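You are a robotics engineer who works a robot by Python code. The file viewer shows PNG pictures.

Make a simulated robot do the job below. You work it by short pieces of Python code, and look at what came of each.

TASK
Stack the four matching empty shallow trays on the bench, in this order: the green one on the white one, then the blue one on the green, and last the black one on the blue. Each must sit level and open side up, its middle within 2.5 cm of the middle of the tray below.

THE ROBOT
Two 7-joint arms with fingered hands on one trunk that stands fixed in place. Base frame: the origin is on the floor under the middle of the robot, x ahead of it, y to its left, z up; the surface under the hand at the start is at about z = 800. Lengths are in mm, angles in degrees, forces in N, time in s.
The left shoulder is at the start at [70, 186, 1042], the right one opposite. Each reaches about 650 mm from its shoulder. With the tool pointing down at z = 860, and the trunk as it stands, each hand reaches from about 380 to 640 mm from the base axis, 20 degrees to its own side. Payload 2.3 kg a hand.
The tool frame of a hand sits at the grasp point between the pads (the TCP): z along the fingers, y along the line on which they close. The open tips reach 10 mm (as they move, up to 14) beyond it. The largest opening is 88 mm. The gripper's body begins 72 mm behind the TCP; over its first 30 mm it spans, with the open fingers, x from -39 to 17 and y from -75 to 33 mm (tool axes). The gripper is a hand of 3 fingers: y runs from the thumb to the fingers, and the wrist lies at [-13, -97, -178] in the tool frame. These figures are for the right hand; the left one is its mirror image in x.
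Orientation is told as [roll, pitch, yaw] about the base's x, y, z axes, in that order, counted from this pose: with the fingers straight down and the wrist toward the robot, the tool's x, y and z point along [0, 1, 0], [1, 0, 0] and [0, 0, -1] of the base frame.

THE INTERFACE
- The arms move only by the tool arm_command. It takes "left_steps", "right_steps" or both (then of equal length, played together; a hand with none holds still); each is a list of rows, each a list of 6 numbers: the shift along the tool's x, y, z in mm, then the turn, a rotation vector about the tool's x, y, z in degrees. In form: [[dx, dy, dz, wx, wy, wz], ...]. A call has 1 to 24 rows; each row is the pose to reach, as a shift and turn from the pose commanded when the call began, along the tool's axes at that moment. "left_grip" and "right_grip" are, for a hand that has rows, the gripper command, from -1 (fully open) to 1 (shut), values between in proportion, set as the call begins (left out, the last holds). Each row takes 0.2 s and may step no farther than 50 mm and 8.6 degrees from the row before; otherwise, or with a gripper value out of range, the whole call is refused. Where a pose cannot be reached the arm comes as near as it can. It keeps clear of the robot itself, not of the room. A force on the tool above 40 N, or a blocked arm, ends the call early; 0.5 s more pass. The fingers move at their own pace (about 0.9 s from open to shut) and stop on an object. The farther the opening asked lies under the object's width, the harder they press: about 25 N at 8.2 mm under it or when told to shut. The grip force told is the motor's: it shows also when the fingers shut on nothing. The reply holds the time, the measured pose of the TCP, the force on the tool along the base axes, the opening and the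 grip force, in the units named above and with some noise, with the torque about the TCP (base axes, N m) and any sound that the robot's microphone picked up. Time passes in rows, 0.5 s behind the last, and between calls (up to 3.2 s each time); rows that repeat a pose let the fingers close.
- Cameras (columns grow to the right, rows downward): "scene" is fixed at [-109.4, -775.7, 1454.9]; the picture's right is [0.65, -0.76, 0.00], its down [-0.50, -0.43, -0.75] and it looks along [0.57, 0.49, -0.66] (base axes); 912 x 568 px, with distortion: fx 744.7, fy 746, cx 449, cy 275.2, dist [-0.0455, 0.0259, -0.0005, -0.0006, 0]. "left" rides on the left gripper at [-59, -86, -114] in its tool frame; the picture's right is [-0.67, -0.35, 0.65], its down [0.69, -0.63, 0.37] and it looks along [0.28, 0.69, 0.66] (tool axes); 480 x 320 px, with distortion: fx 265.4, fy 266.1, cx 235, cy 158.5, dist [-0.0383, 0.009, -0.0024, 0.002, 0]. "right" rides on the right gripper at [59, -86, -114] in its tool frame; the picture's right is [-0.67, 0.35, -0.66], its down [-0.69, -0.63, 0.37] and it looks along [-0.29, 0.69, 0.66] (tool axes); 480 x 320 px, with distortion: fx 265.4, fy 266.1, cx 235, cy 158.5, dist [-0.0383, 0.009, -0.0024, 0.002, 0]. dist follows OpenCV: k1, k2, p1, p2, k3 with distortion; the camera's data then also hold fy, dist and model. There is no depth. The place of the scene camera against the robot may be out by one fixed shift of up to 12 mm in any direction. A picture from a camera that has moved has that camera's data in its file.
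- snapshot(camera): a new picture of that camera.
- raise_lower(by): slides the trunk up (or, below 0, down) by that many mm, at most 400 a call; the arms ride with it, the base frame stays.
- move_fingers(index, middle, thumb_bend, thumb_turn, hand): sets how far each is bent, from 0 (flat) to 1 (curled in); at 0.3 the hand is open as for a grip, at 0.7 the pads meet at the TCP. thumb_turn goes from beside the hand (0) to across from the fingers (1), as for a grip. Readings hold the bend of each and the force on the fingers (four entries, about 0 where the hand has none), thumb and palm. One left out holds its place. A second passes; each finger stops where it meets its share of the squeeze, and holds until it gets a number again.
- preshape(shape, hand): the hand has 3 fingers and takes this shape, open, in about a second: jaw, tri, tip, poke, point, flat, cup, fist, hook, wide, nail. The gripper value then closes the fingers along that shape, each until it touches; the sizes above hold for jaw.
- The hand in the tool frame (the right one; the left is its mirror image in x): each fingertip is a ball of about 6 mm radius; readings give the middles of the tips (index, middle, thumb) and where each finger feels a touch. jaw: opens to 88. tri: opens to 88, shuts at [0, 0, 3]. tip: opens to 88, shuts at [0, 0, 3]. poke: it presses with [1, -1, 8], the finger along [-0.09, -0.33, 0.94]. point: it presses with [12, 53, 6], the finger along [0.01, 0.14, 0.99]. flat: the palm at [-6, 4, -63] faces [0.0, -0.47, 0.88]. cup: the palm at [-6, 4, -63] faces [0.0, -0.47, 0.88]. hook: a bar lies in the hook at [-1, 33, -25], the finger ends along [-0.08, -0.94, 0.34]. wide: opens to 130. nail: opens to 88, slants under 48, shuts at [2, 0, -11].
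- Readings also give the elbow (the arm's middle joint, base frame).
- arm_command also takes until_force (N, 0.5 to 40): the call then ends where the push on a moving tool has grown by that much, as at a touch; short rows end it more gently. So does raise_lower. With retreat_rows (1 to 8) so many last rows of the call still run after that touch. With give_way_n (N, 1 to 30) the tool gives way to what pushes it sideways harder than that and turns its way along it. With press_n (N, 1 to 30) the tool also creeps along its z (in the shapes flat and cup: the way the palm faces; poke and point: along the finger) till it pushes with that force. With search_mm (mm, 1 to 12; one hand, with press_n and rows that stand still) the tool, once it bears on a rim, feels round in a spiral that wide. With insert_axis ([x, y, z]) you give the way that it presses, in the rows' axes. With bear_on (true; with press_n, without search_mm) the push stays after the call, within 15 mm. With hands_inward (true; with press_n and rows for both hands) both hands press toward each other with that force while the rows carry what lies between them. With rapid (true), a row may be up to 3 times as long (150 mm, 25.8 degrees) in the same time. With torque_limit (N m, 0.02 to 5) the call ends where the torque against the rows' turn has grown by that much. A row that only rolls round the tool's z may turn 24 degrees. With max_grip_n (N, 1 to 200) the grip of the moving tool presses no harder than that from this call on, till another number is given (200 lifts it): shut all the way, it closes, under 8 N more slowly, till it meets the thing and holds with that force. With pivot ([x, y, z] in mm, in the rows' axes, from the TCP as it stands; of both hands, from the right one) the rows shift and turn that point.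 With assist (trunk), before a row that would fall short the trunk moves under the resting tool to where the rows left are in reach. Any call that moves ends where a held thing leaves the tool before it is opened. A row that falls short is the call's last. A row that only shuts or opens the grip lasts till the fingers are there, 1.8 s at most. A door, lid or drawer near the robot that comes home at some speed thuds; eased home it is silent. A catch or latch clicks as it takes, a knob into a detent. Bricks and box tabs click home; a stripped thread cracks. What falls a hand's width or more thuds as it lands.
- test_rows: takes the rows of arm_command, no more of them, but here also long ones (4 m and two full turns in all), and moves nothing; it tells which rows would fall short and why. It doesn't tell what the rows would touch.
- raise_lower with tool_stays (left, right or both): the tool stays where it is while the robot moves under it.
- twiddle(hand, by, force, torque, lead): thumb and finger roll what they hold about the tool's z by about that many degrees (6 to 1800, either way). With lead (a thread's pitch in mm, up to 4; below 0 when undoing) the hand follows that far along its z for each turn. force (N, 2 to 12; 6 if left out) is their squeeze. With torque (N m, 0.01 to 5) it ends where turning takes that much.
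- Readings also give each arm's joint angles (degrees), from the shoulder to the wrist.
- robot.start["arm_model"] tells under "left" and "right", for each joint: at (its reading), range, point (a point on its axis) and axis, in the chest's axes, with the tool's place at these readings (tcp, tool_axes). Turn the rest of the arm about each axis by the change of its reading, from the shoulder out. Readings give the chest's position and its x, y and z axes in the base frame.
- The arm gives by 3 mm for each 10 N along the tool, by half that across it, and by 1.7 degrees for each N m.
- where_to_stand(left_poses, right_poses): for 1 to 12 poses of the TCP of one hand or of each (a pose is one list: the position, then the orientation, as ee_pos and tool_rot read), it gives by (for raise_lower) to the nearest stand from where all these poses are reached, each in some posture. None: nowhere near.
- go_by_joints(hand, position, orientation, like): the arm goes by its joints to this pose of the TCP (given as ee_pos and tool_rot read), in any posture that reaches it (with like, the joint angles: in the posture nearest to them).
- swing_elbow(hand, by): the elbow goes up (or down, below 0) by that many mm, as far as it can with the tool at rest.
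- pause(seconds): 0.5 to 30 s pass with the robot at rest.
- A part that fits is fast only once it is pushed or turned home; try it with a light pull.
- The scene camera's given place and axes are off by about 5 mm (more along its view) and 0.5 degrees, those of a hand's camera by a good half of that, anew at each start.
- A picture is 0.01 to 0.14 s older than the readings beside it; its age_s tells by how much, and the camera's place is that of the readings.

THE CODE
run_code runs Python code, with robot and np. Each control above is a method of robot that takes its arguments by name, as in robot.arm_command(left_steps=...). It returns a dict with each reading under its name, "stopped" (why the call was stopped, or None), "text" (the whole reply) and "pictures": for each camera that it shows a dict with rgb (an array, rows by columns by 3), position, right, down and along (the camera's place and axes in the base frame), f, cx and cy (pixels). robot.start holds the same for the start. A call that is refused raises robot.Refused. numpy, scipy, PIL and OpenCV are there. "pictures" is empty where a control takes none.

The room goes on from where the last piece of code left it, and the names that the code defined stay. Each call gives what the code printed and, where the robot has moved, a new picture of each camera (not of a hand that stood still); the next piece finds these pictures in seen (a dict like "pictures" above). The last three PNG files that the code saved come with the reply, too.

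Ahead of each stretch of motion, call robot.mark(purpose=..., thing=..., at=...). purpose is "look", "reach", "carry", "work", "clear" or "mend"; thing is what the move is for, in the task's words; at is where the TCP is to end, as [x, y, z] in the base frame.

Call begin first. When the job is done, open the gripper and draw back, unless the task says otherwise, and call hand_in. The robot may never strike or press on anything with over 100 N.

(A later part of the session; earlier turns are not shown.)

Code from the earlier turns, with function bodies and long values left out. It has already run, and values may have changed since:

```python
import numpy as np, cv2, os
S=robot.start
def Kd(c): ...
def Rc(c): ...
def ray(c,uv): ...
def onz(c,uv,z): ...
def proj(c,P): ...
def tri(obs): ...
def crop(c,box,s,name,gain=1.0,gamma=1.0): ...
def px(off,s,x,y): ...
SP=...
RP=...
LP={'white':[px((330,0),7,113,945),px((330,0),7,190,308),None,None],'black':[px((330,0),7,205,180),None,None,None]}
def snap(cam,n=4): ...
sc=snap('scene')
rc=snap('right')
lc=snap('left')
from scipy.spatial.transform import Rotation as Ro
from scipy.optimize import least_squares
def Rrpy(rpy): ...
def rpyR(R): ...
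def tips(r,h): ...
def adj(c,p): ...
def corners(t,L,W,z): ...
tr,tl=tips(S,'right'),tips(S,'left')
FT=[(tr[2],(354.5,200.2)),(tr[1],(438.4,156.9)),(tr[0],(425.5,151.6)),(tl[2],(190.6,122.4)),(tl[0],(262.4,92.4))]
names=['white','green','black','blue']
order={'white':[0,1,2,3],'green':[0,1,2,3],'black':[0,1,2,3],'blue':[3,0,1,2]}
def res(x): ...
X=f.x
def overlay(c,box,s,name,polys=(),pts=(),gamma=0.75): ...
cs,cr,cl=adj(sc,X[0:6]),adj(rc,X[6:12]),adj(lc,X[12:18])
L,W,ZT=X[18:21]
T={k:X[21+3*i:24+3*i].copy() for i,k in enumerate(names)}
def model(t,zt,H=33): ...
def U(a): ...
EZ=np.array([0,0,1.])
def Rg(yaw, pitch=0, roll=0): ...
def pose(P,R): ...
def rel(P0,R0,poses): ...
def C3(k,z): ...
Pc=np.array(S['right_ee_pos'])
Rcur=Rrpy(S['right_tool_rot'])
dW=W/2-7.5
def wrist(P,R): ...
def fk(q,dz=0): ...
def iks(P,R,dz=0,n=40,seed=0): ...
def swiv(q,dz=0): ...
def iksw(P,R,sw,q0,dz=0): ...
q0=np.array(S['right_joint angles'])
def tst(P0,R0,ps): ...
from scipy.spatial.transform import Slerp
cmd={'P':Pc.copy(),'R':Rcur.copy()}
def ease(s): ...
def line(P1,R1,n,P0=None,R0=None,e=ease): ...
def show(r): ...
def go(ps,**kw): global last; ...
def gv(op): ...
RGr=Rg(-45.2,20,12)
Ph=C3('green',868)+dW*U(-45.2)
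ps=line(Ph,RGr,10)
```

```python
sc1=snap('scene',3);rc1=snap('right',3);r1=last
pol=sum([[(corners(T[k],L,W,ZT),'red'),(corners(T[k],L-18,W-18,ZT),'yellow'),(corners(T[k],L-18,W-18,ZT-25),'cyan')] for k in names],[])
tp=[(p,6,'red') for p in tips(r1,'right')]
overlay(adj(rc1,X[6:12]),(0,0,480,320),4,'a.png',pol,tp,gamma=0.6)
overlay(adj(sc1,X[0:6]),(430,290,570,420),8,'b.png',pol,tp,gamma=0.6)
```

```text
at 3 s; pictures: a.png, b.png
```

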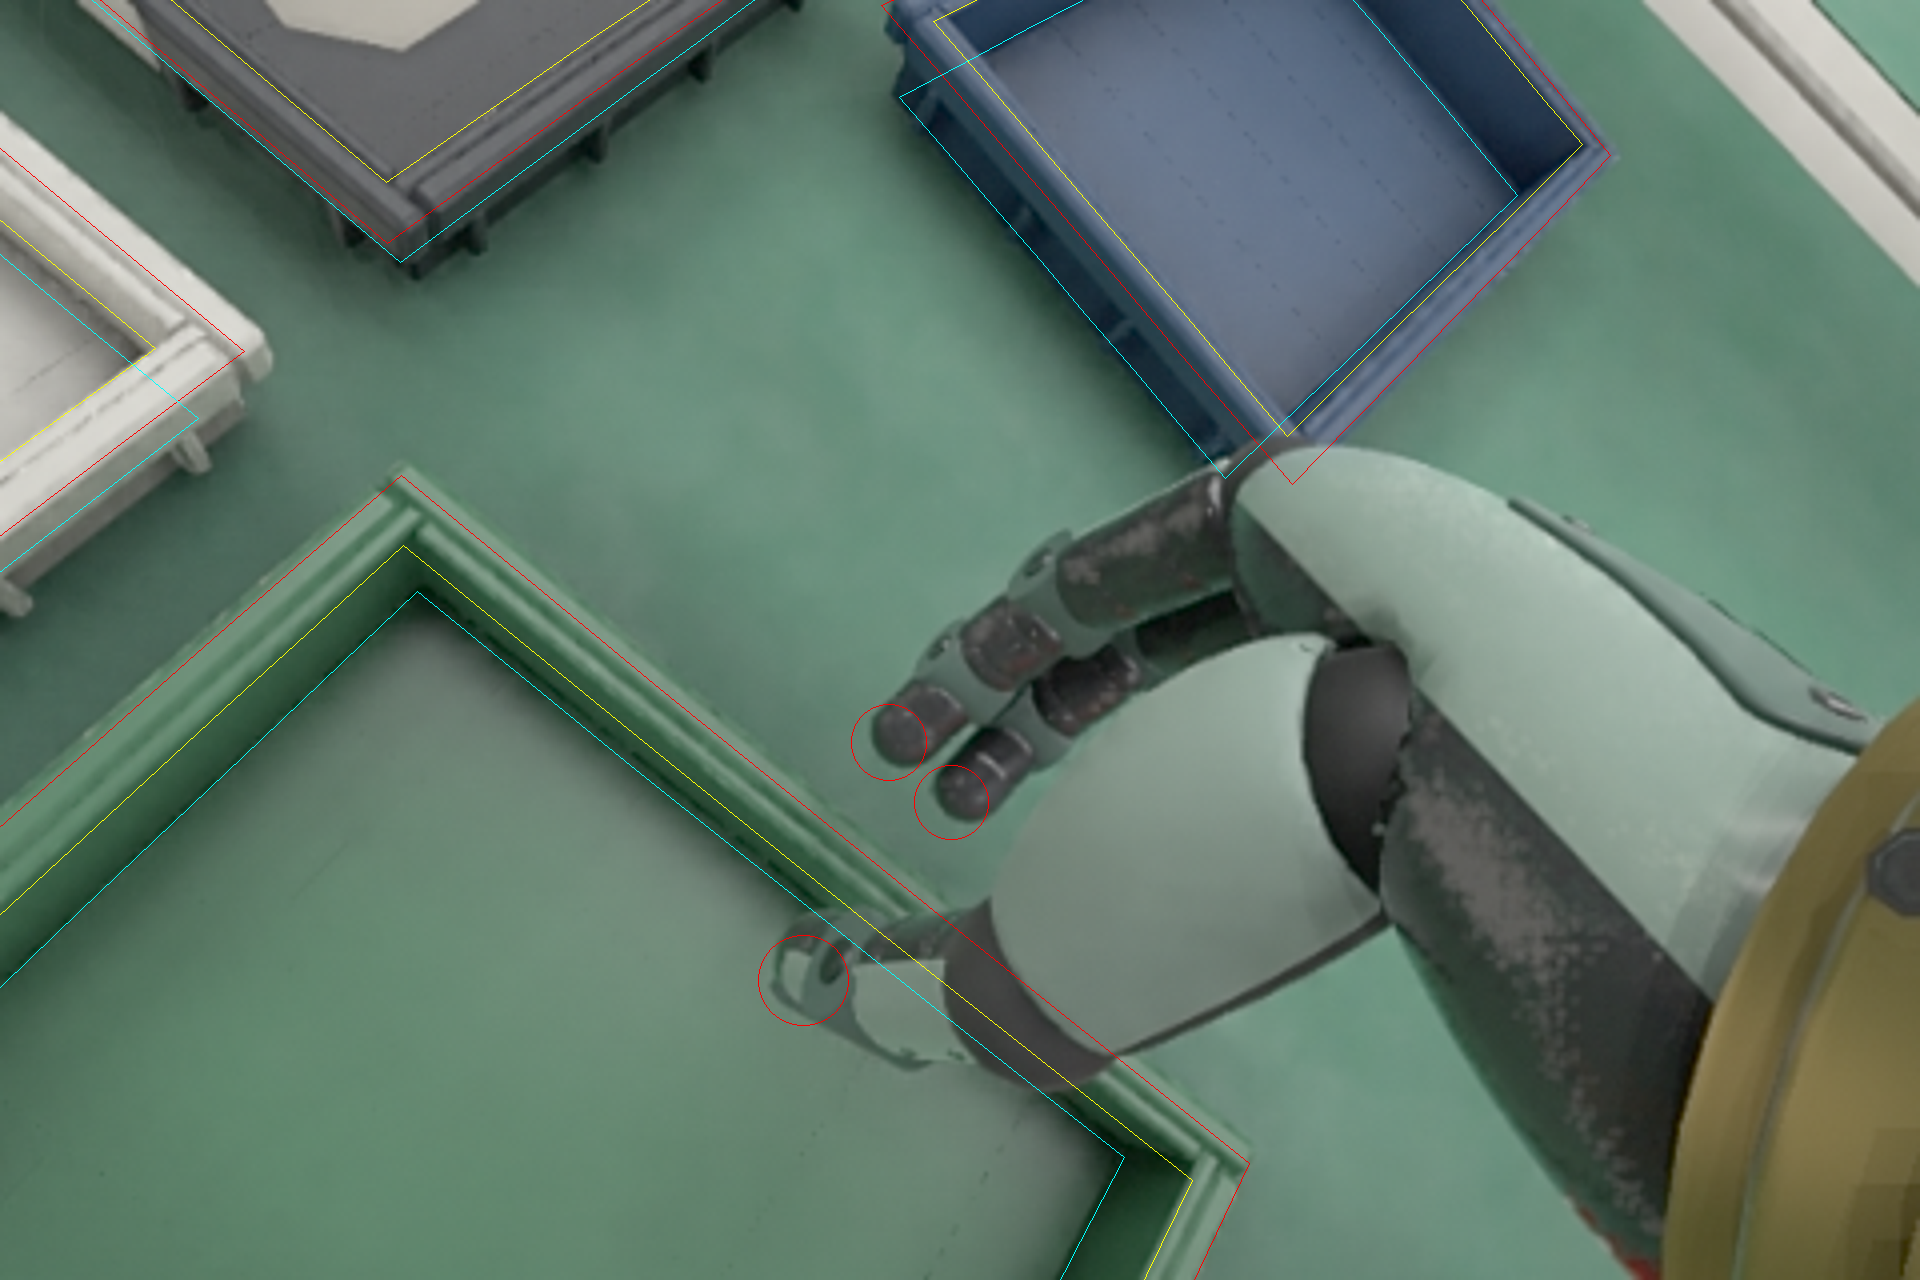

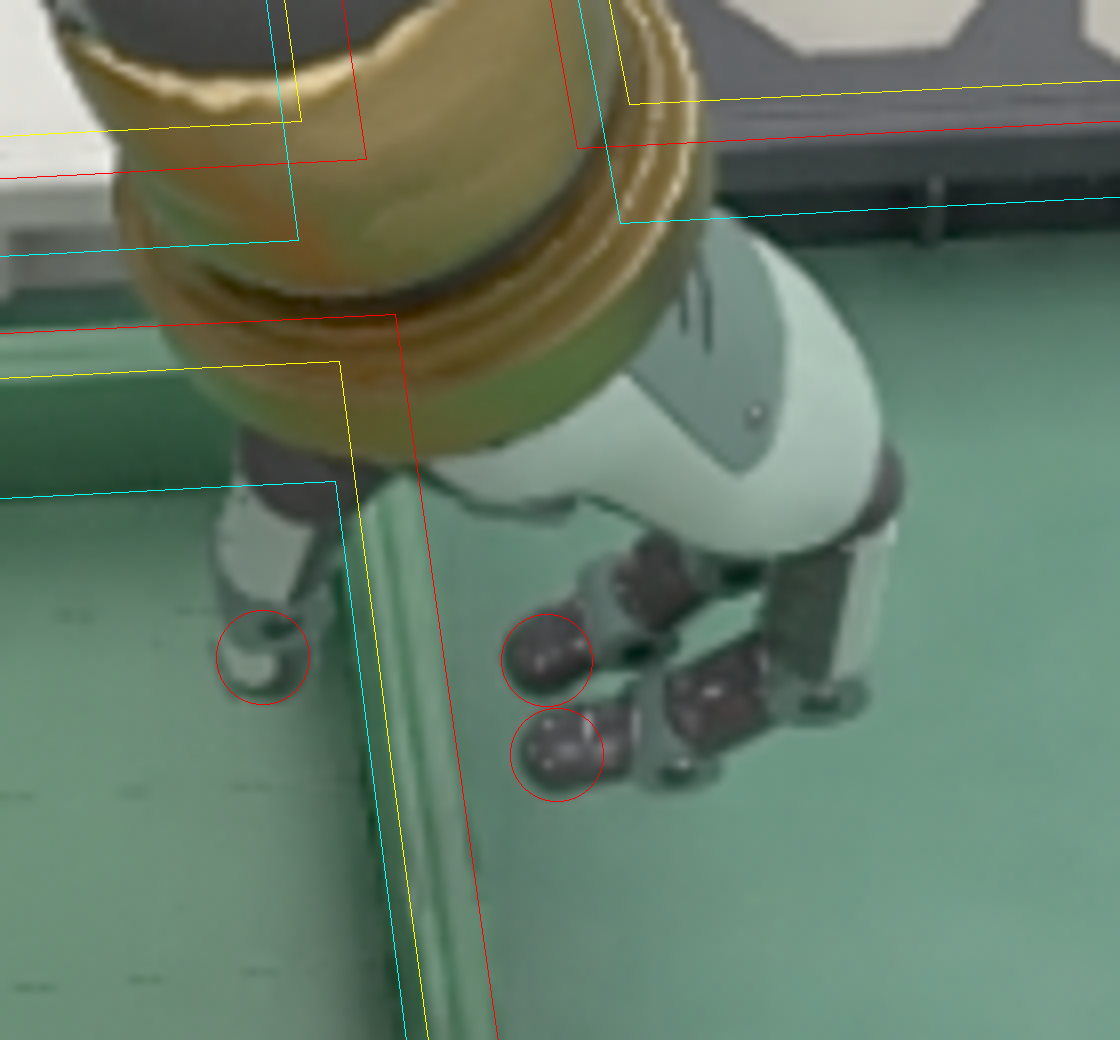

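```python
from scipy.ndimage import map_coordinates, gaussian_filter
# views: (camera dict, which calibration, trays usable, occlusion polygons)
def mask(shape,polys):
    m=np.zeros(shape[:2],np.uint8)
    for p in polys: cv2.fillPoly(m,[np.array(p,np.int32)],1)
    return m
handmask=[[(210,170),(300,100),(350,100),(480,170),(480,320),(400,320),(345,240),(270,280),(215,275),(185,255),(185,220),(235,215)],[(160,290),(240,220),(260,280),(180,320),(160,320)]]
V=[dict(c=sc,k=0,m=mask(sc['rgb'].shape,[[(310,484),(490,484),(500,568),(310,568)]]),T=dict.fromkeys(names)),
   dict(c=rc,k=1,m=mask(rc['rgb'].shape,handmask+[[(230,140),(320,105),(340,180),(240,200)],[(160,320),(165,280),(245,215),(270,180),(350,230),(270,285),(185,320)]]),T=dict.fromkeys(names)),
   dict(c=lc,k=2,m=mask(lc['rgb'].shape,[]),T=dict.fromkeys(['white','black'])),
   dict(c=rc1,k=1,m=mask(rc['rgb'].shape,handmask[:1]),T=dict.fromkeys(names))]
def edge_pt(t,z,side,kind,s,G):
    L_,W_,rw,hl,dp=G
    ins={'ot':0,'ob':0,'it':rw,'fl':rw}[kind];zz=z-{'ot':0,'ob':hl,'it':0,'fl':dp}[kind]
    C=corners(t,L_-2*ins,W_-2*ins,zz);return C[side]+(C[(side+1)%4]-C[side])*np.array(s)[:,None]
def normal(t,side): return U(t[2]+[0,-90,180,90][side])
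def detect(c,m,t,z,G,rng=2.5,kinds=('ot','ob','it')):
    out=[];img=np.stack([gaussian_filter(np.sqrt(c['rgb'][...,i].astype(float)),0.5) for i in range(3)],-1);H,Wd=m.shape
    for side in range(4):
        mid=edge_pt(t,z,side,'ot',[0.5],G)[0];facing=(c['position']-mid)@normal(t,side)
        for kind in kinds:
            if kind=='ot' and facing>-5: continue
            if kind=='ob' and facing<60: continue
            if kind=='it' and facing>-25: continue
            for s in np.linspace(0.08,0.92,22):
                if kind=='ob' and 0.25<s<0.75 and side in(1,3): continue
                P=edge_pt(t,z,side,kind,[s-0.015,s,s+0.015],G)
                if ((P-c['position'])@c['along']).min()<30: continue
                uv=proj(c,P);d=uv[2]-uv[0];d/=np.linalg.norm(d);n=np.array([-d[1],d[0]])
                if not(4<uv[1,0]<Wd-5 and 4<uv[1,1]<H-5) or m[int(uv[1,1]),int(uv[1,0])]: continue
                o=np.arange(-rng-0.5,rng+0.51,0.1)
                pr=np.mean([[map_coordinates(img[...,i],[q[1]+o*n[1],q[0]+o*n[0]],order=1) for i in range(3)] for q in uv],0)
                g=np.linalg.norm(pr[:,10:]-pr[:,:-10],axis=0);j=g.argmax()
                if g[j]<0.45 or j in(0,len(g)-1): continue
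                out.append((side,kind,s,uv[1]+n*o[j+5],n))
    return out
FT2=[(sc,0,P,uv,1.2) for P,uv in FT]
t1=tips(r1,'right')
FT2+=[(sc1,0,t1[0],px((430,290),8,547,655),0.8),(sc1,0,t1[1],px((430,290),8,562,750),0.8),(sc1,0,t1[2],px((430,290),8,258,655),1.0),
      (rc1,1,t1[0],px((0,0),4,900,737),1.5),(rc1,1,t1[1],px((0,0),4,963,792),1.5),(rc,1,tr[0],px((20,50),5,1115,520),1.5),(rc,1,tr[1],px((20,50),5,1172,592),1.5)]
PT=[(rc1,1,'green',1,px((0,0),4,402,465)),(rc1,1,'green',2,px((0,0),4,1252,1160)),(rc1,1,'white',2,px((0,0),4,262,338)),(rc1,1,'black',3,px((0,0),4,415,232)),(rc1,1,'blue',1,px((0,0),4,1617,155))]
def unpack(x): return [x[0:6],x[6:12],x[12:18]],x[18:23],x[23],{k:x[24+3*i:27+3*i] for i,k in enumerate(names)}
def res2(x,E):
    cal,G,z,TT=unpack(x);o=[]
    for v,k,ed in E:
        c=adj(v['c'],cal[v['k']])
        if not ed: continue
        P=np.array([edge_pt(TT[k],z,sd,kd,[s],G)[0] for sd,kd,s,_,_ in ed])
        o+=list(np.sum((proj(c,P)-np.array([e[3] for e in ed]))*np.array([e[4] for e in ed]),1)/1.2)
    for c,k,P,uv,sg in FT2: o+=list((proj(adj(c,cal[k]),P)[0]-uv)/sg)
    for c,k,nm,j,uv in PT: o+=list((proj(adj(c,cal[k]),corners(TT[nm],G[0],G[1],z)[j])[0]-uv)/1.0)
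    for k in names:
        C=corners(TT[k],G[0],G[1],z)[order[k]]
        o+=list(((proj(adj(sc,cal[0]),C)-SP[k])/0.9).ravel())
        for j in range(4):
            if RP[k][j] is not None:o+=list((proj(adj(rc,cal[1]),C[j])[0]-RP[k][j])/0.9)
            if k in LP and LP[k][j] is not None:o+=list((proj(adj(lc,cal[2]),C[j])[0]-LP[k][j])/1.0)
    o+=list(x[0:3]/7)+list(x[3:6]/0.4)+list(x[6:9]/2.5)+list(x[9:12]/0.3)+list(x[12:15]/2.5)+list(x[15:18]/0.3)+[(G[2]-9)/2,(G[3]-10)/2,(G[4]-25)/2]
    return np.array(o)
x=np.r_[X[:18],L,W,9,10,25,ZT,X[21:]]
x=least_squares(res2,x,args=([],)).x;print(x[18:24],x[24:].reshape(4,3))
for rng_ in (2.5,1.5):
    cal,G,z,TT=unpack(x)
    E=[(v,k,detect(adj(v['c'],cal[v['k']]),v['m'],TT[k],z,G,rng_)) for v in V for k in v['T']]
    f=least_squares(res2,x,args=(E,),loss='soft_l1',f_scale=0.7);x=f.x
    print(sum(len(e[2]) for e in E),np.sqrt(np.mean(f.fun**2)));print(x[:18].reshape(3,6),x[18:24],x[24:].reshape(4,3))
cal,G,z,TT=unpack(x)
def mdl(t,z): return [(corners(t,G[0],G[1],z),'red'),(corners(t,G[0],G[1],z-G[3]),'orange'),(corners(t,G[0]-2*G[2],G[1]-2*G[2],z),'yellow'),(corners(t,G[0]-2*G[2],G[1]-2*G[2],z-G[4]),'cyan')]
pol=sum([mdl(TT[k],z) for k in names],[])
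overlay(adj(rc1,cal[1]),(0,0,480,320),4,'a.png',pol,tp,gamma=0.6)
```

```text
[197.7 146.9   9.   10.   25.  830.4] [[ 420.  -258.7   45.2]
 [ 258.1 -420.5   44.9]
 [ 546.9 -385.3   45.3]
 [ 494.9 -630.7  -54.9]]
1017 0.629399427553249
[[ 0.7  2.1  8.7 -0.  -0.1  0.2]
 [ 0.9 -2.2 -0.7 -0.1 -0.4  0.1]
 [-0.6  3.7 -7.3  0.1 -0.1  0.3]] [197.2 147.5   9.3  10.   25.  829.9] [[ 420.7 -259.2   45.1]
 [ 259.1 -420.6   45.1]
 [ 546.9 -385.3   45.1]
 [ 495.2 -631.1  -54.9]]
1031 0.5173338107665562
[[ 0.6  1.9  7.1 -0.  -0.1  0.2]
 [ 0.9 -2.  -0.6 -0.2 -0.4 -0. ]
 [-1.1  3.6 -6.7  0.1 -0.1  0.4]] [197.6 147.7   9.3  10.   25.  829.4] [[ 421.3 -259.    45.2]
 [ 259.  -420.6   44.9]
 [ 547.5 -385.4   45.1]
 [ 495.5 -631.7  -55. ]]
at 3 s; pictures: a.png
```

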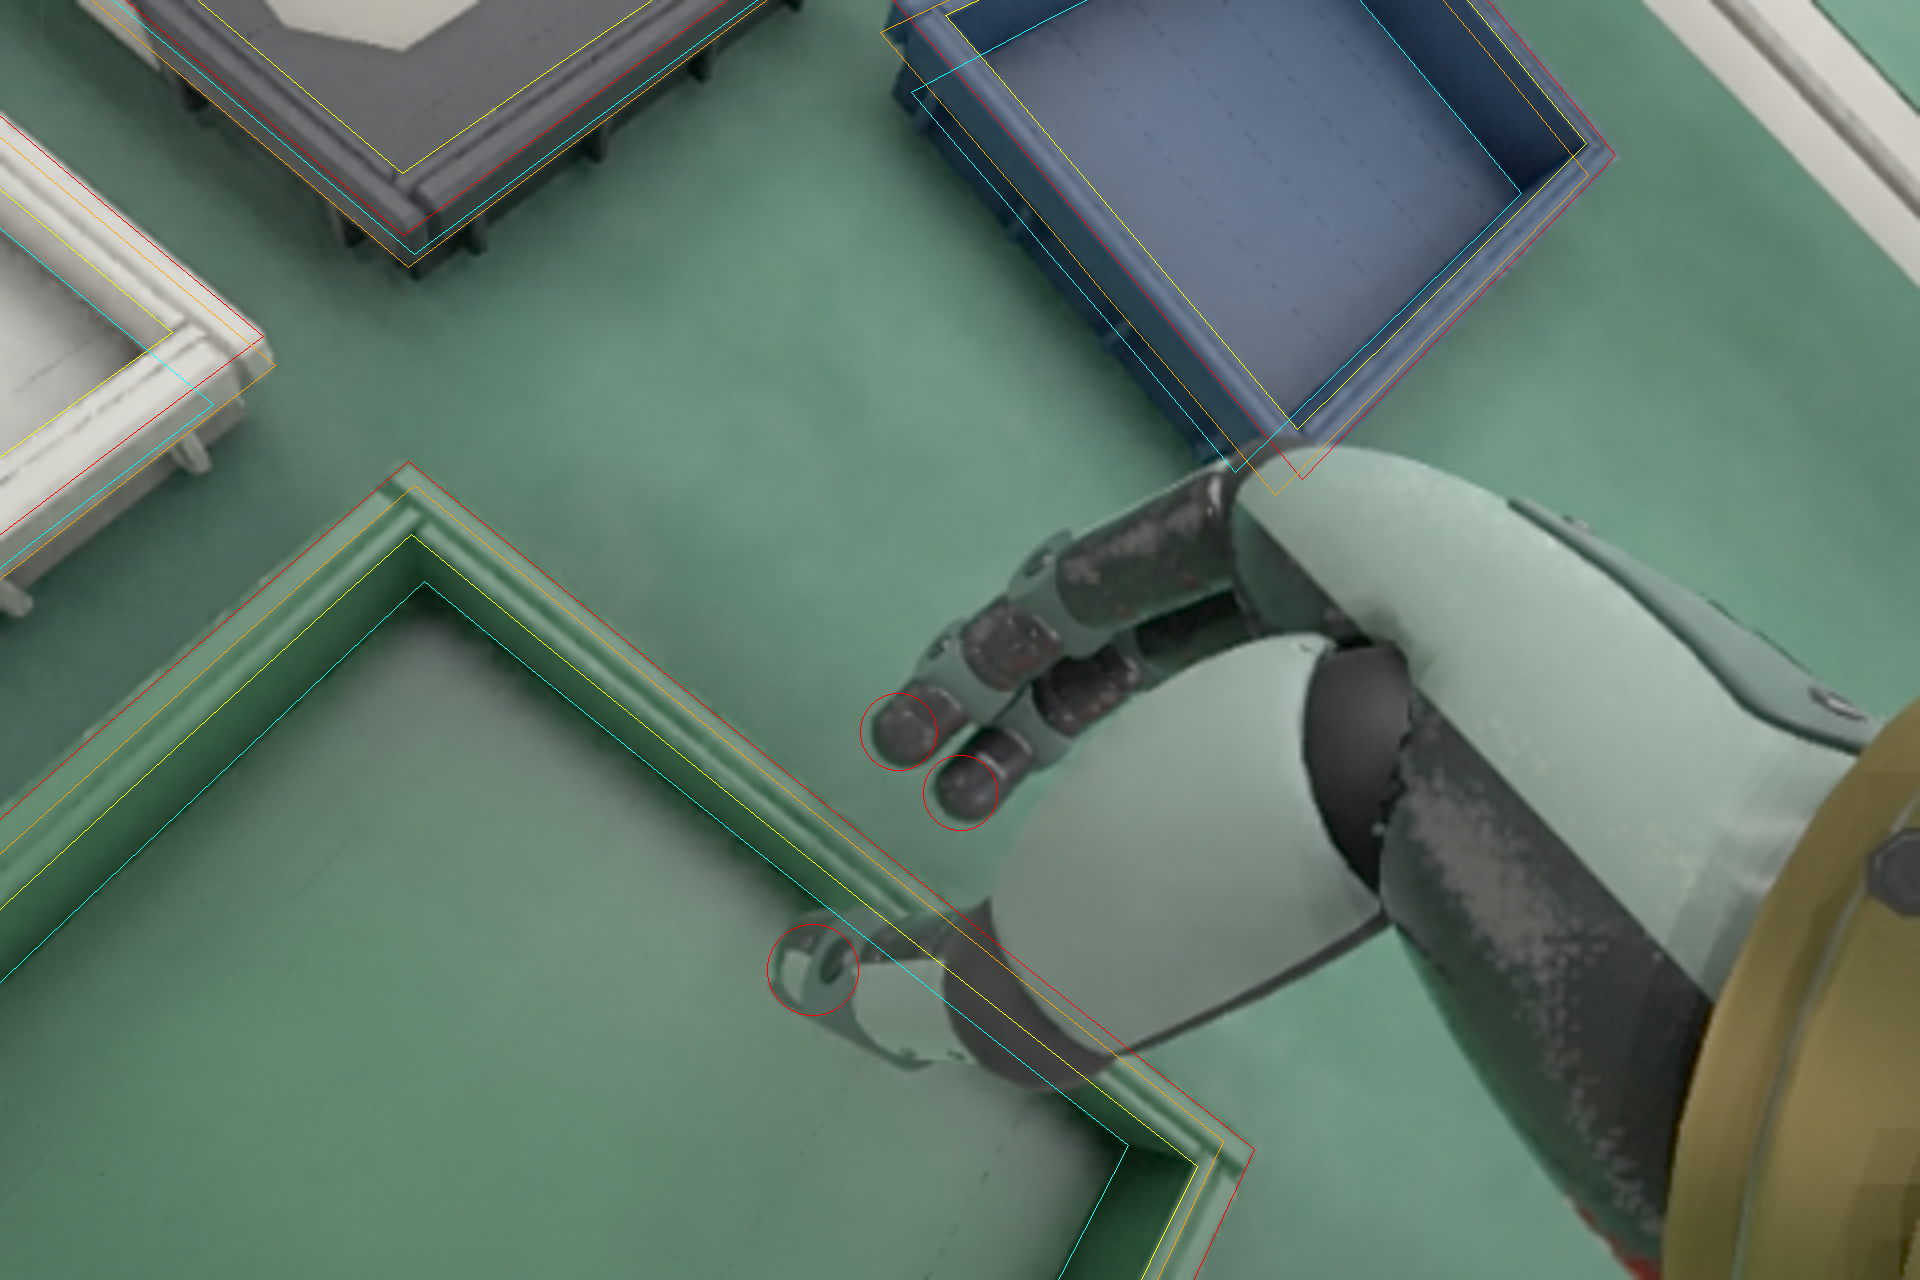

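```python
T={k:TT[k].copy() for k in names};L,W=G[0],G[1];ZT=z;CAL=[c.copy() for c in cal]
RGr=Rg(T['green'][2]-90,20,12)
Pg=C3('green',820.5)+(W/2-6.3)*U(T['green'][2]-90)+0.4*U(45)
robot.mark(purpose='reach',thing='green tray',at=Pg.tolist())
r=go(line(Pg,RGr,4))
if not r['stopped'] and np.linalg.norm(r['right_wrist_force'])<5:
    r=go([(Pg,RGr)],right_grip=1)
```

```text
stopped: None t 4.3
  ee_pos [308.5, -467.1, 822.1]
  tool_rot [12.8, 19.5, -40.7]
  wrist_force [0.3, 0.2, 0.1]
  torque [0.01, 0.02, 0.01]
  finger_gap 26.9
  gripper_force 0.0
  bend [0.57, 0.57, 0.58, 1.0]
  finger forces [0.1, 0.0, 0.0, 0.1, 0.0, 0.0]
  fingertips [[5.4, 20.7, 4.1], [-9.1, 20.0, 3.4], [0.1, -20.2, 3.7]]
  joint angles [117.3, 23.9, -64.4, 90.4, -94.9, 58.1, 114.0]
  elbow [252.8, -298.8, 1122.6]
  chest [3.8, -3.7, 1043.0]  tips [[326.6, -474.5, 812.5], [316.1, -484.4, 810.4], [293.8, -453.2, 825.5]]
   ["right joints allow a turn about the tool's z of: [40.0, -60.0]"]
  cmd [ 307.  -468.2  820.5] [ 12.7  19.5 -40.7]
stopped: None t 6.2
  ee_pos [308.3, -466.7, 822.5]
  tool_rot [12.7, 19.4, -40.8]
  wrist_force [-0.7, -0.4, 0.5]
  torque [-0.06, -0.03, -0.05]
  finger_gap 5.4
  gripper_force 25.3
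  bend [0.7, 0.7, 0.68, 1.0]
  finger forces [15.7, 9.7, 0.0, 0.0, 21.0, 0.0]
  fingertips [[4.2, 8.3, 2.0], [-9.2, 7.2, 2.0], [2.1, -4.7, 1.2]]
  joint angles [117.4, 23.7, -64.5, 90.7, -94.8, 58.1, 113.8]
  elbow [250.7, -297.7, 1129.3]
  chest [4.0, -3.8, 1043.0]  tips [[316.9, -468.2, 818.8], [306.9, -476.7, 816.4], [306.3, -461.9, 823.4]]
   ["right joints allow a turn about the tool's z of: [40.0, -60.0]"]
  cmd [ 307.  -468.2  820.5] [ 12.7  19.5 -40.7]
at 6 s; pictures: scene, right
```

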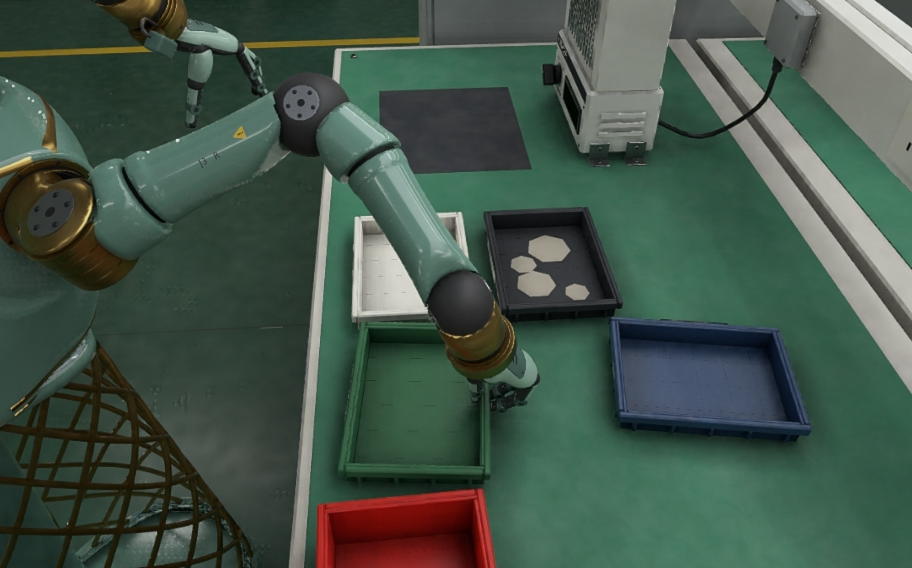

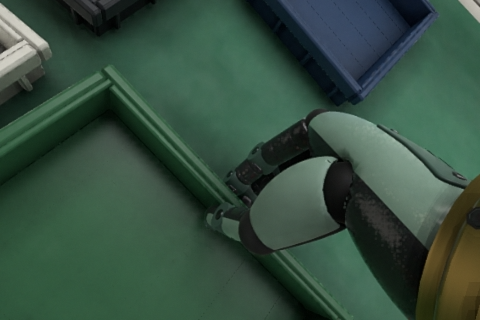

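```python
sc2=snap('scene',3);rc2=snap('right',3);r2=last
print(r2['text'])
crop(sc2,(325,305,555,500),6,'a.png',gamma=0.6)
crop(rc2,(0,0,480,320),4,'b.png',gamma=0.55)
```

```text
time: 6.2
left_ee_pos: [322.9, -57.6, 1021.1]
left_tool_rot: [0.0, 0.2, 0.1]
left_wrist_force: [-0.1, -0.1, 0.3]
left_mean force: [0.11, 0.03, -0.04]
left_torque: [-0.02, 0.03, 0.0]
left_finger_gap: 87.5
left_gripper_force: 0.0
left_shape: jaw
left_bend: [0.3, 0.3, 0.3, 0.97]
left_finger forces: [0.1, 0.1, 0.1, 0.1, 0.0, 0.0]
left_fingertips: [[-4.9, 48.5, 1.6], [9.5, 49.9, 3.4], [0.4, -49.9, 1.0]]
left_joint angles: [139.5, 1.9, 86.7, 100.9, 101.6, 84.9, -81.8]
left_elbow: [219.3, 170.6, 1220.9]
right_ee_pos: [308.3, -466.7, 822.5]
right_tool_rot: [12.7, 19.4, -40.8]
right_wrist_force: [-0.7, -0.4, 0.5]
right_mean force: [0.11, 0.05, -0.13]
right_torque: [-0.06, -0.03, -0.05]
right_finger_gap: 5.4
right_gripper_force: 25.3
right_shape: jaw
right_bend: [0.7, 0.7, 0.68, 1.0]
right_finger forces: [15.7, 9.7, 0.0, 0.0, 21.0, 0.0]
right_fingertips: [[4.2, 8.3, 2.0], [-9.2, 7.2, 2.0], [2.1, -4.7, 1.2]]
right_touch: [[5.1, 7.8, -1.5], [-6.5, 4.1, 8.2], [1.6, -3.0, -1.6]]
right_joint angles: [117.4, 23.7, -64.5, 90.7, -94.8, 58.1, 113.8]
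right_elbow: [250.7, -297.7, 1129.3]
right joints allow a turn about the tool's z of: [40.0, -60.0]
trunk travel left (down, up): [-600.0, 240.0]
chest position: [4.0, -3.8, 1043.0]
chest axes: [[1.0, 0.0, -0.0041], [0.0, 1.0, 0.0033], [0.0041, -0.0033, 1.0]]
at 6 s; pictures: a.png, b.png
```

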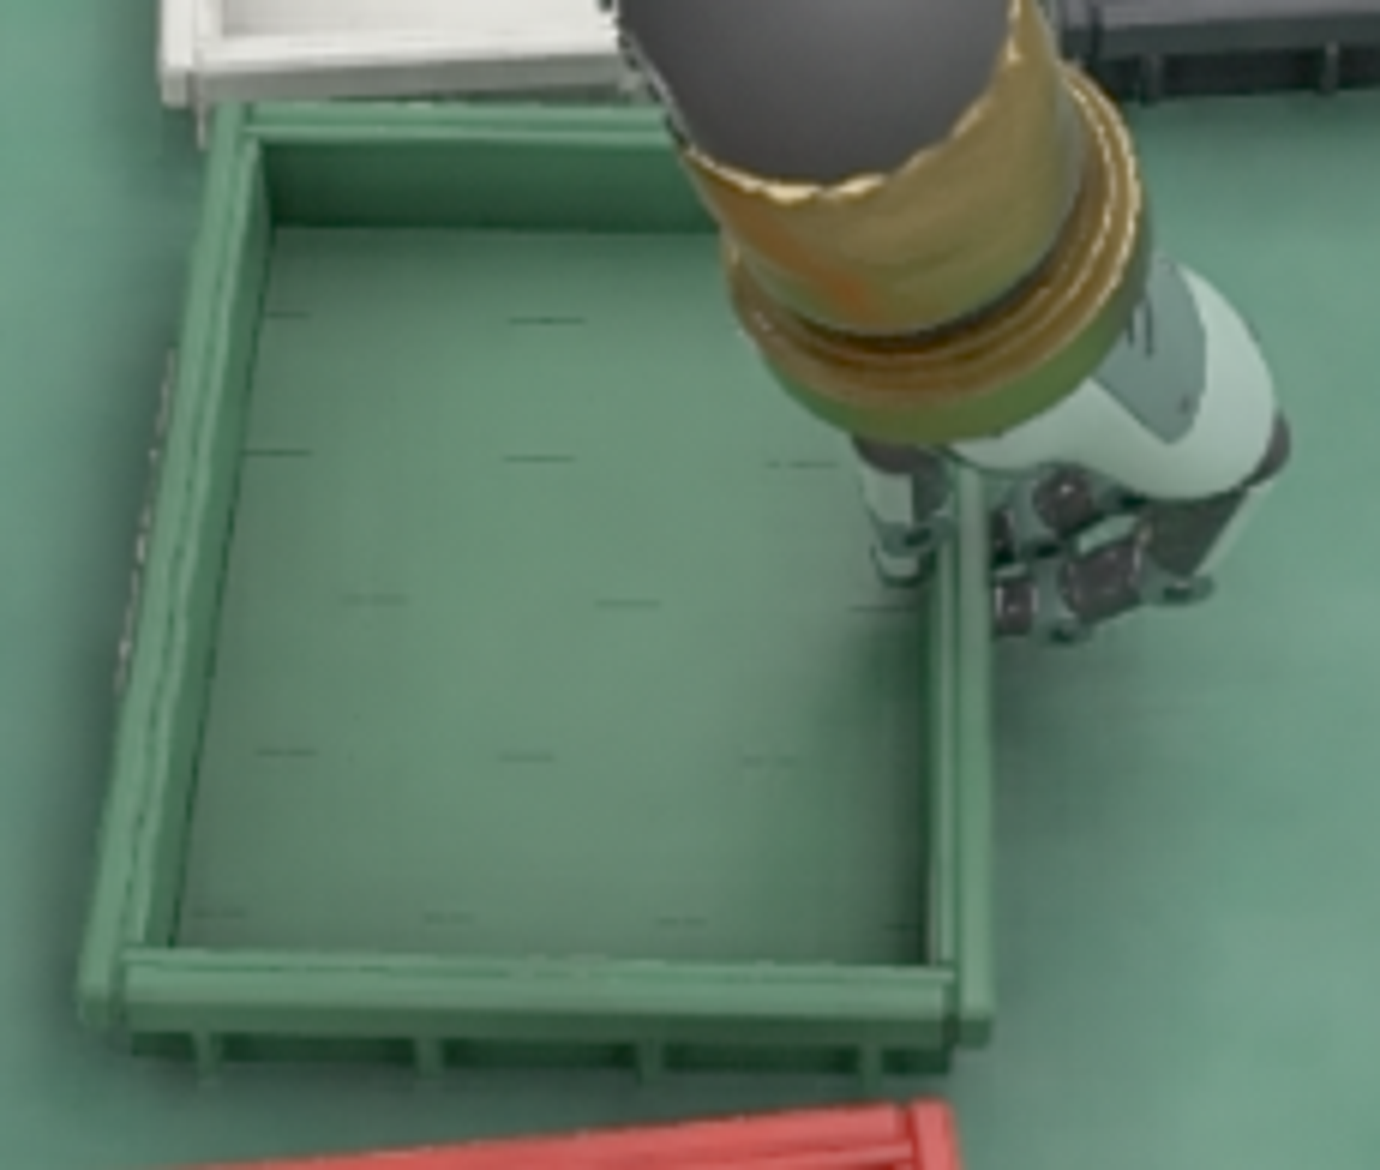

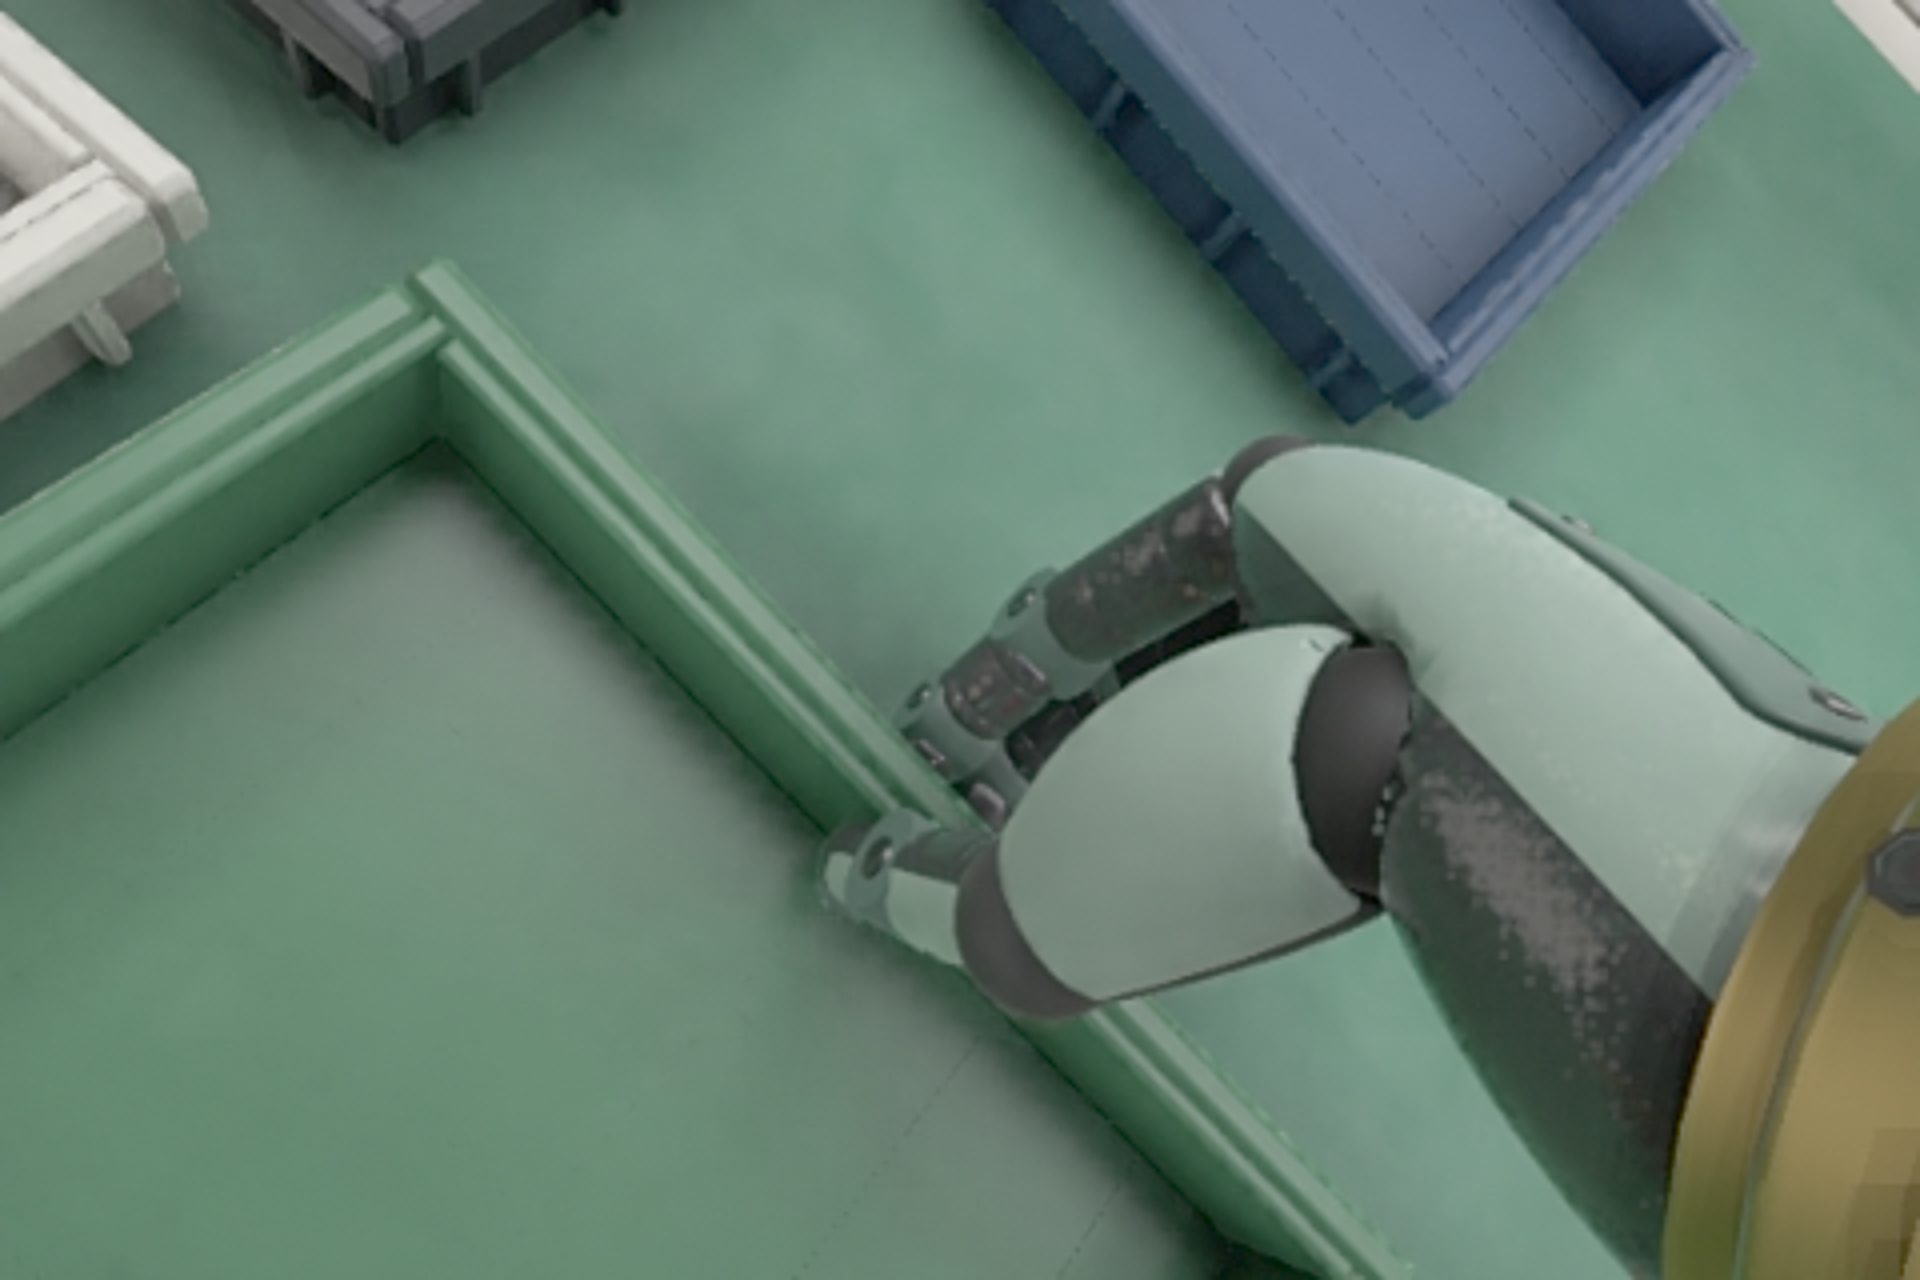

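```python
def loc(kind,side,s):
    return edge_pt([0,0,0],0,side,kind,s,G)
def locc(kind,j): return loc(kind,j,[0.])[0]
def Rp(p): return Ro.from_euler('xyz',p[3:6],degrees=True).as_matrix()
def wp(p,Q): return np.array(Q)@Rp(p).T+p[:3]
def detect6(c,m,p,rng=2.0,kinds=('ot','ob','it')):
    # work in the tray's own frame
    R=Rp(p);c2=dict(c);c2['position']=R.T@(c['position']-p[:3])
    for k in('right','down','along'):c2[k]=R.T@np.array(c[k])
    return detect(c2,m,np.zeros(3),0,G,rng,kinds)
def fit6(p0,pts,views=(),prior=None,its=(2.0,1.3)):
    def rs(p,E):
        o=[]
        for c,Q,uv in pts: o+=list((proj(c,wp(p,Q))[0]-uv)/1.0)
        for c,ed in E:
            if ed:
                P=wp(p,[loc(kd,sd,[s])[0] for sd,kd,s,_,_ in ed])
                o+=list(np.sum((proj(c,P)-np.array([e[3] for e in ed]))*np.array([e[4] for e in ed]),1)/1.0)
        o+=list((p-p0)/(np.array([30,30,30,20,20,20.]) if prior is None else prior))
        return np.array(o)
    p=least_squares(rs,p0,args=([],)).x
    if pts: print('pts fit',p)
    for rg in its:
        E=[(c,detect6(c,m,p,rg)) for c,m in views]
        f=least_squares(rs,p,args=(E,),loss='soft_l1',f_scale=0.6);p=f.x
    print('edge fit',p,[len(e[1]) for e in E],'rms',round(float(np.sqrt(np.mean(f.fun**2))),2))
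    return p
def mdl6(p): return [(wp(p,Q),col) for Q,col in mdl([0,0,0],0)]
cS=adj(sc2,CAL[0]);cR=adj(rc2,CAL[1])
o=(325,305)
pts=[(cS,locc('ot',0),px(o,6,222,100)),(cS,locc('ot',2),px(o,6,993,1005)),(cS,locc('ot',3),px(o,6,78,990)),(cS,locc('it',0),px(o,6,262,143)),(cS,locc('fl',0),px(o,6,272,226)),
(cR,locc('ot',1),px((0,0),4,445,256)),(cR,locc('it',1),px((0,0),4,440,355)),(cR,locc('fl',1),px((0,0),4,440,440)),(cR,locc('fl',2),px((0,0),4,1225,1235))]
mH=mask((320,480),[[(200,200),(245,140),(305,100),(350,100),(480,170),(480,320),(400,320),(345,240),(265,262),(200,235)]])
mS=mask((568,912),[[(425,305),(545,305),(545,420),(465,410),(440,360)]])
pg=fit6(np.r_[T['green'][:2],ZT,0,0,41],pts,[(cS,mS),(cR,mH)])
print(wp(pg,[locc('ot',j) for j in range(4)]))
overlay(cS,(325,305,555,500),5,'a.png',mdl6(pg),gamma=0.6)
overlay(cR,(0,0,480,320),3,'b.png',mdl6(pg)+sum([mdl(T[k],ZT) for k in ('white','black','blue')],[]),gamma=0.6)
```

```text
pts fit [ 266.  -416.1  832.6   -0.3   -2.1   38.8]
edge fit [ 264.8 -416.   833.6   -0.7   -2.5   38.9] [98, 29] rms 0.62
[[ 295.2 -296.5  837.1]
 [ 388.  -411.5  839. ]
 [ 234.4 -535.5  830.2]
 [ 141.6 -420.5  828.3]]
at 6 s; pictures: a.png, b.png
```

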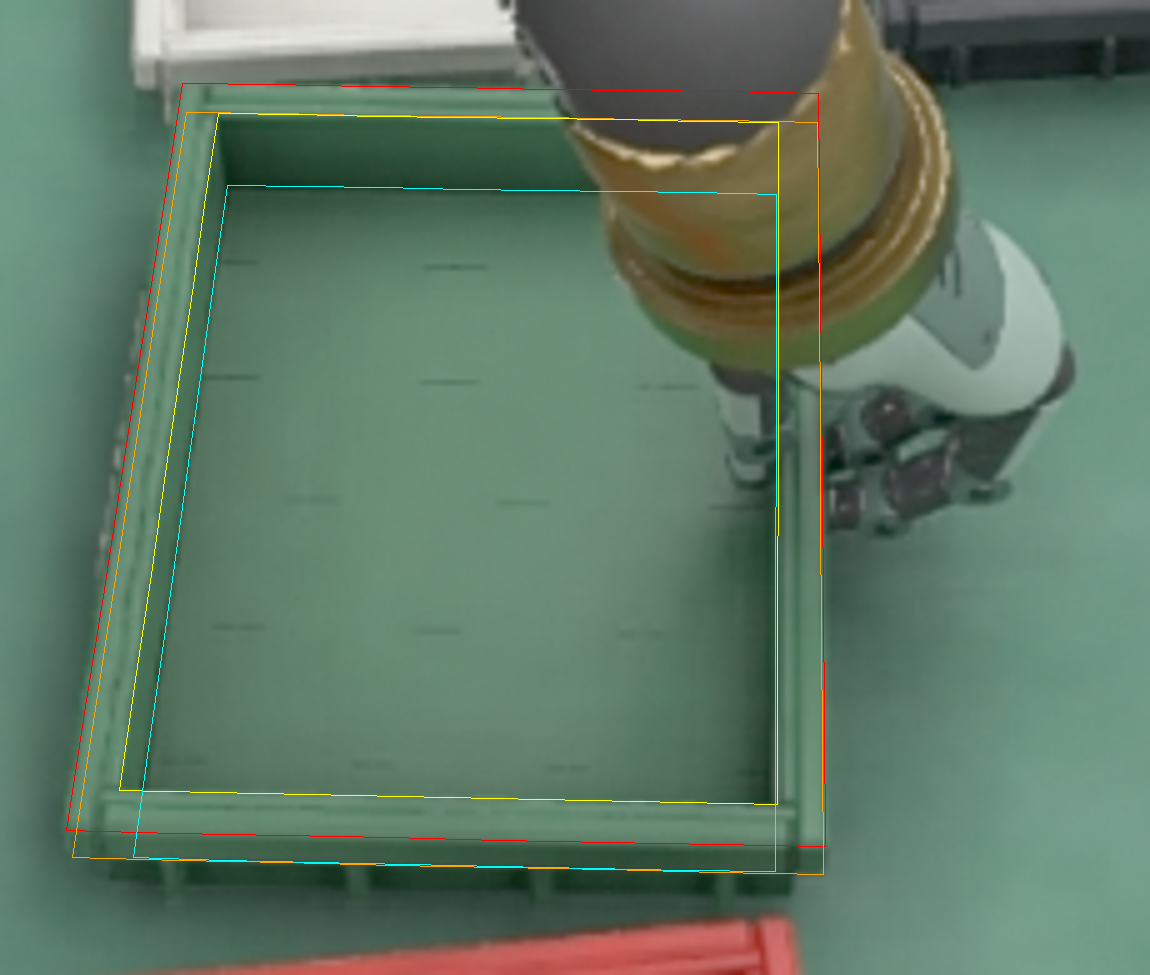

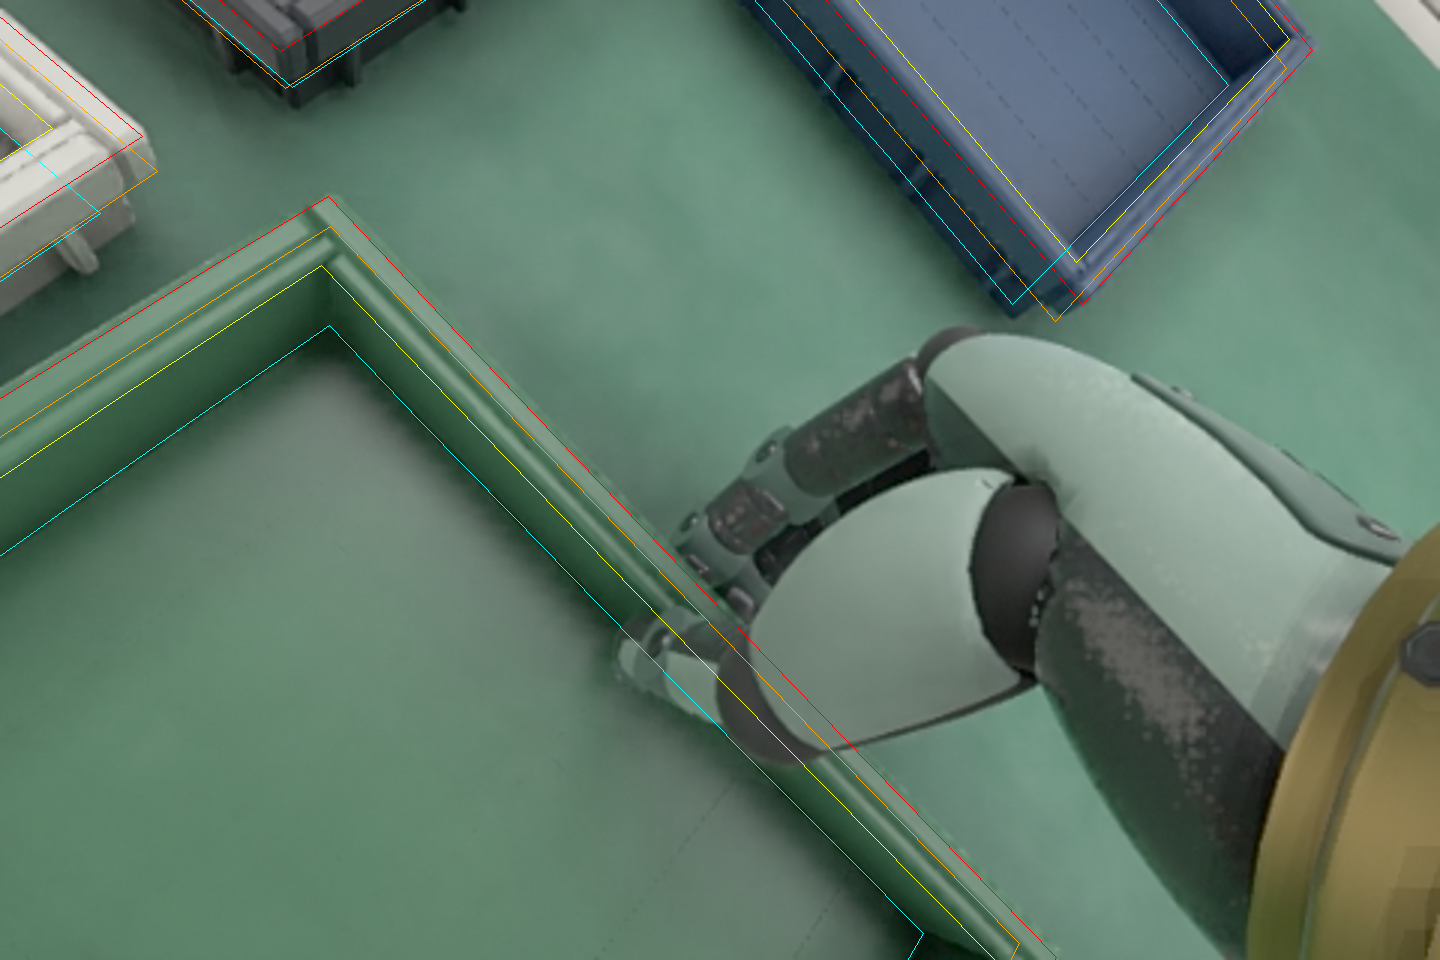

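```python
def meas(r): return np.array(r['right_ee_pos']),Rrpy(r['right_tool_rot'])
def inhand(p,r):
    P,R=meas(r);return R.T@(p[:3]-P),R.T@Rp(p)
def predict(ih,r):
    P,R=meas(r);return np.r_[P+R@ih[0],Ro.from_matrix(R@ih[1]).as_euler('xyz',degrees=True)]
def hand_for(ih,p):
    R=Rp(p)@ih[1].T;return p[:3]-R@ih[0],R
ih=inhand(pg,r2)
P1=cmd['P']+[0,0,62]
robot.mark(purpose='carry',thing='green tray',at=P1.tolist())
r=go(line(P1,cmd['R'],5)+[(P1,cmd['R'])]*0)
sc3=snap('scene',2);rc3=snap('right',2);r3=last
p0=predict(ih,r3);print(p0)
cS=adj(sc3,CAL[0]);cR=adj(rc3,CAL[1])
overlay(cS,(315,260,555,480),5,'a.png',mdl6(p0),gamma=0.6)
overlay(cR,(0,0,480,320),3,'b.png',mdl6(p0)+sum([mdl(T[k],ZT) for k in ('white','black','blue')],[]),gamma=0.6)
```

```text
stopped: None t 7.9
  ee_pos [306.4, -466.7, 885.6]
  tool_rot [12.8, 19.3, -40.7]
  wrist_force [1.4, 0.4, -0.8]
  torque [-0.06, -0.1, 0.03]
  finger_gap 4.5
  gripper_force 24.8
  bend [0.71, 0.7, 0.69, 1.0]
  finger forces [13.5, 8.5, 0.1, 0.1, 20.8, 0.0]
  fingertips [[3.2, 5.3, 0.8], [-9.9, 6.9, 2.5], [-1.0, -5.1, 0.5]]
  joint angles [125.0, 19.0, -73.2, 90.9, -102.9, 64.9, 120.4]
  elbow [245.9, -284.9, 1156.5]
  chest [4.1, -3.8, 1043.4]  tips [[312.3, -467.4, 883.8], [304.2, -476.8, 878.9], [302.0, -464.1, 886.6]]
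   ["right joints allow a turn about the tool's z of: [40.0, -70.0]"]
  cmd [ 307.  -468.2  882.5] [ 12.7  19.5 -40.7]
[ 262.8 -416.   896.6   -0.8   -2.7   39. ]
at 8 s; pictures: scene, right, a.png, b.png
```

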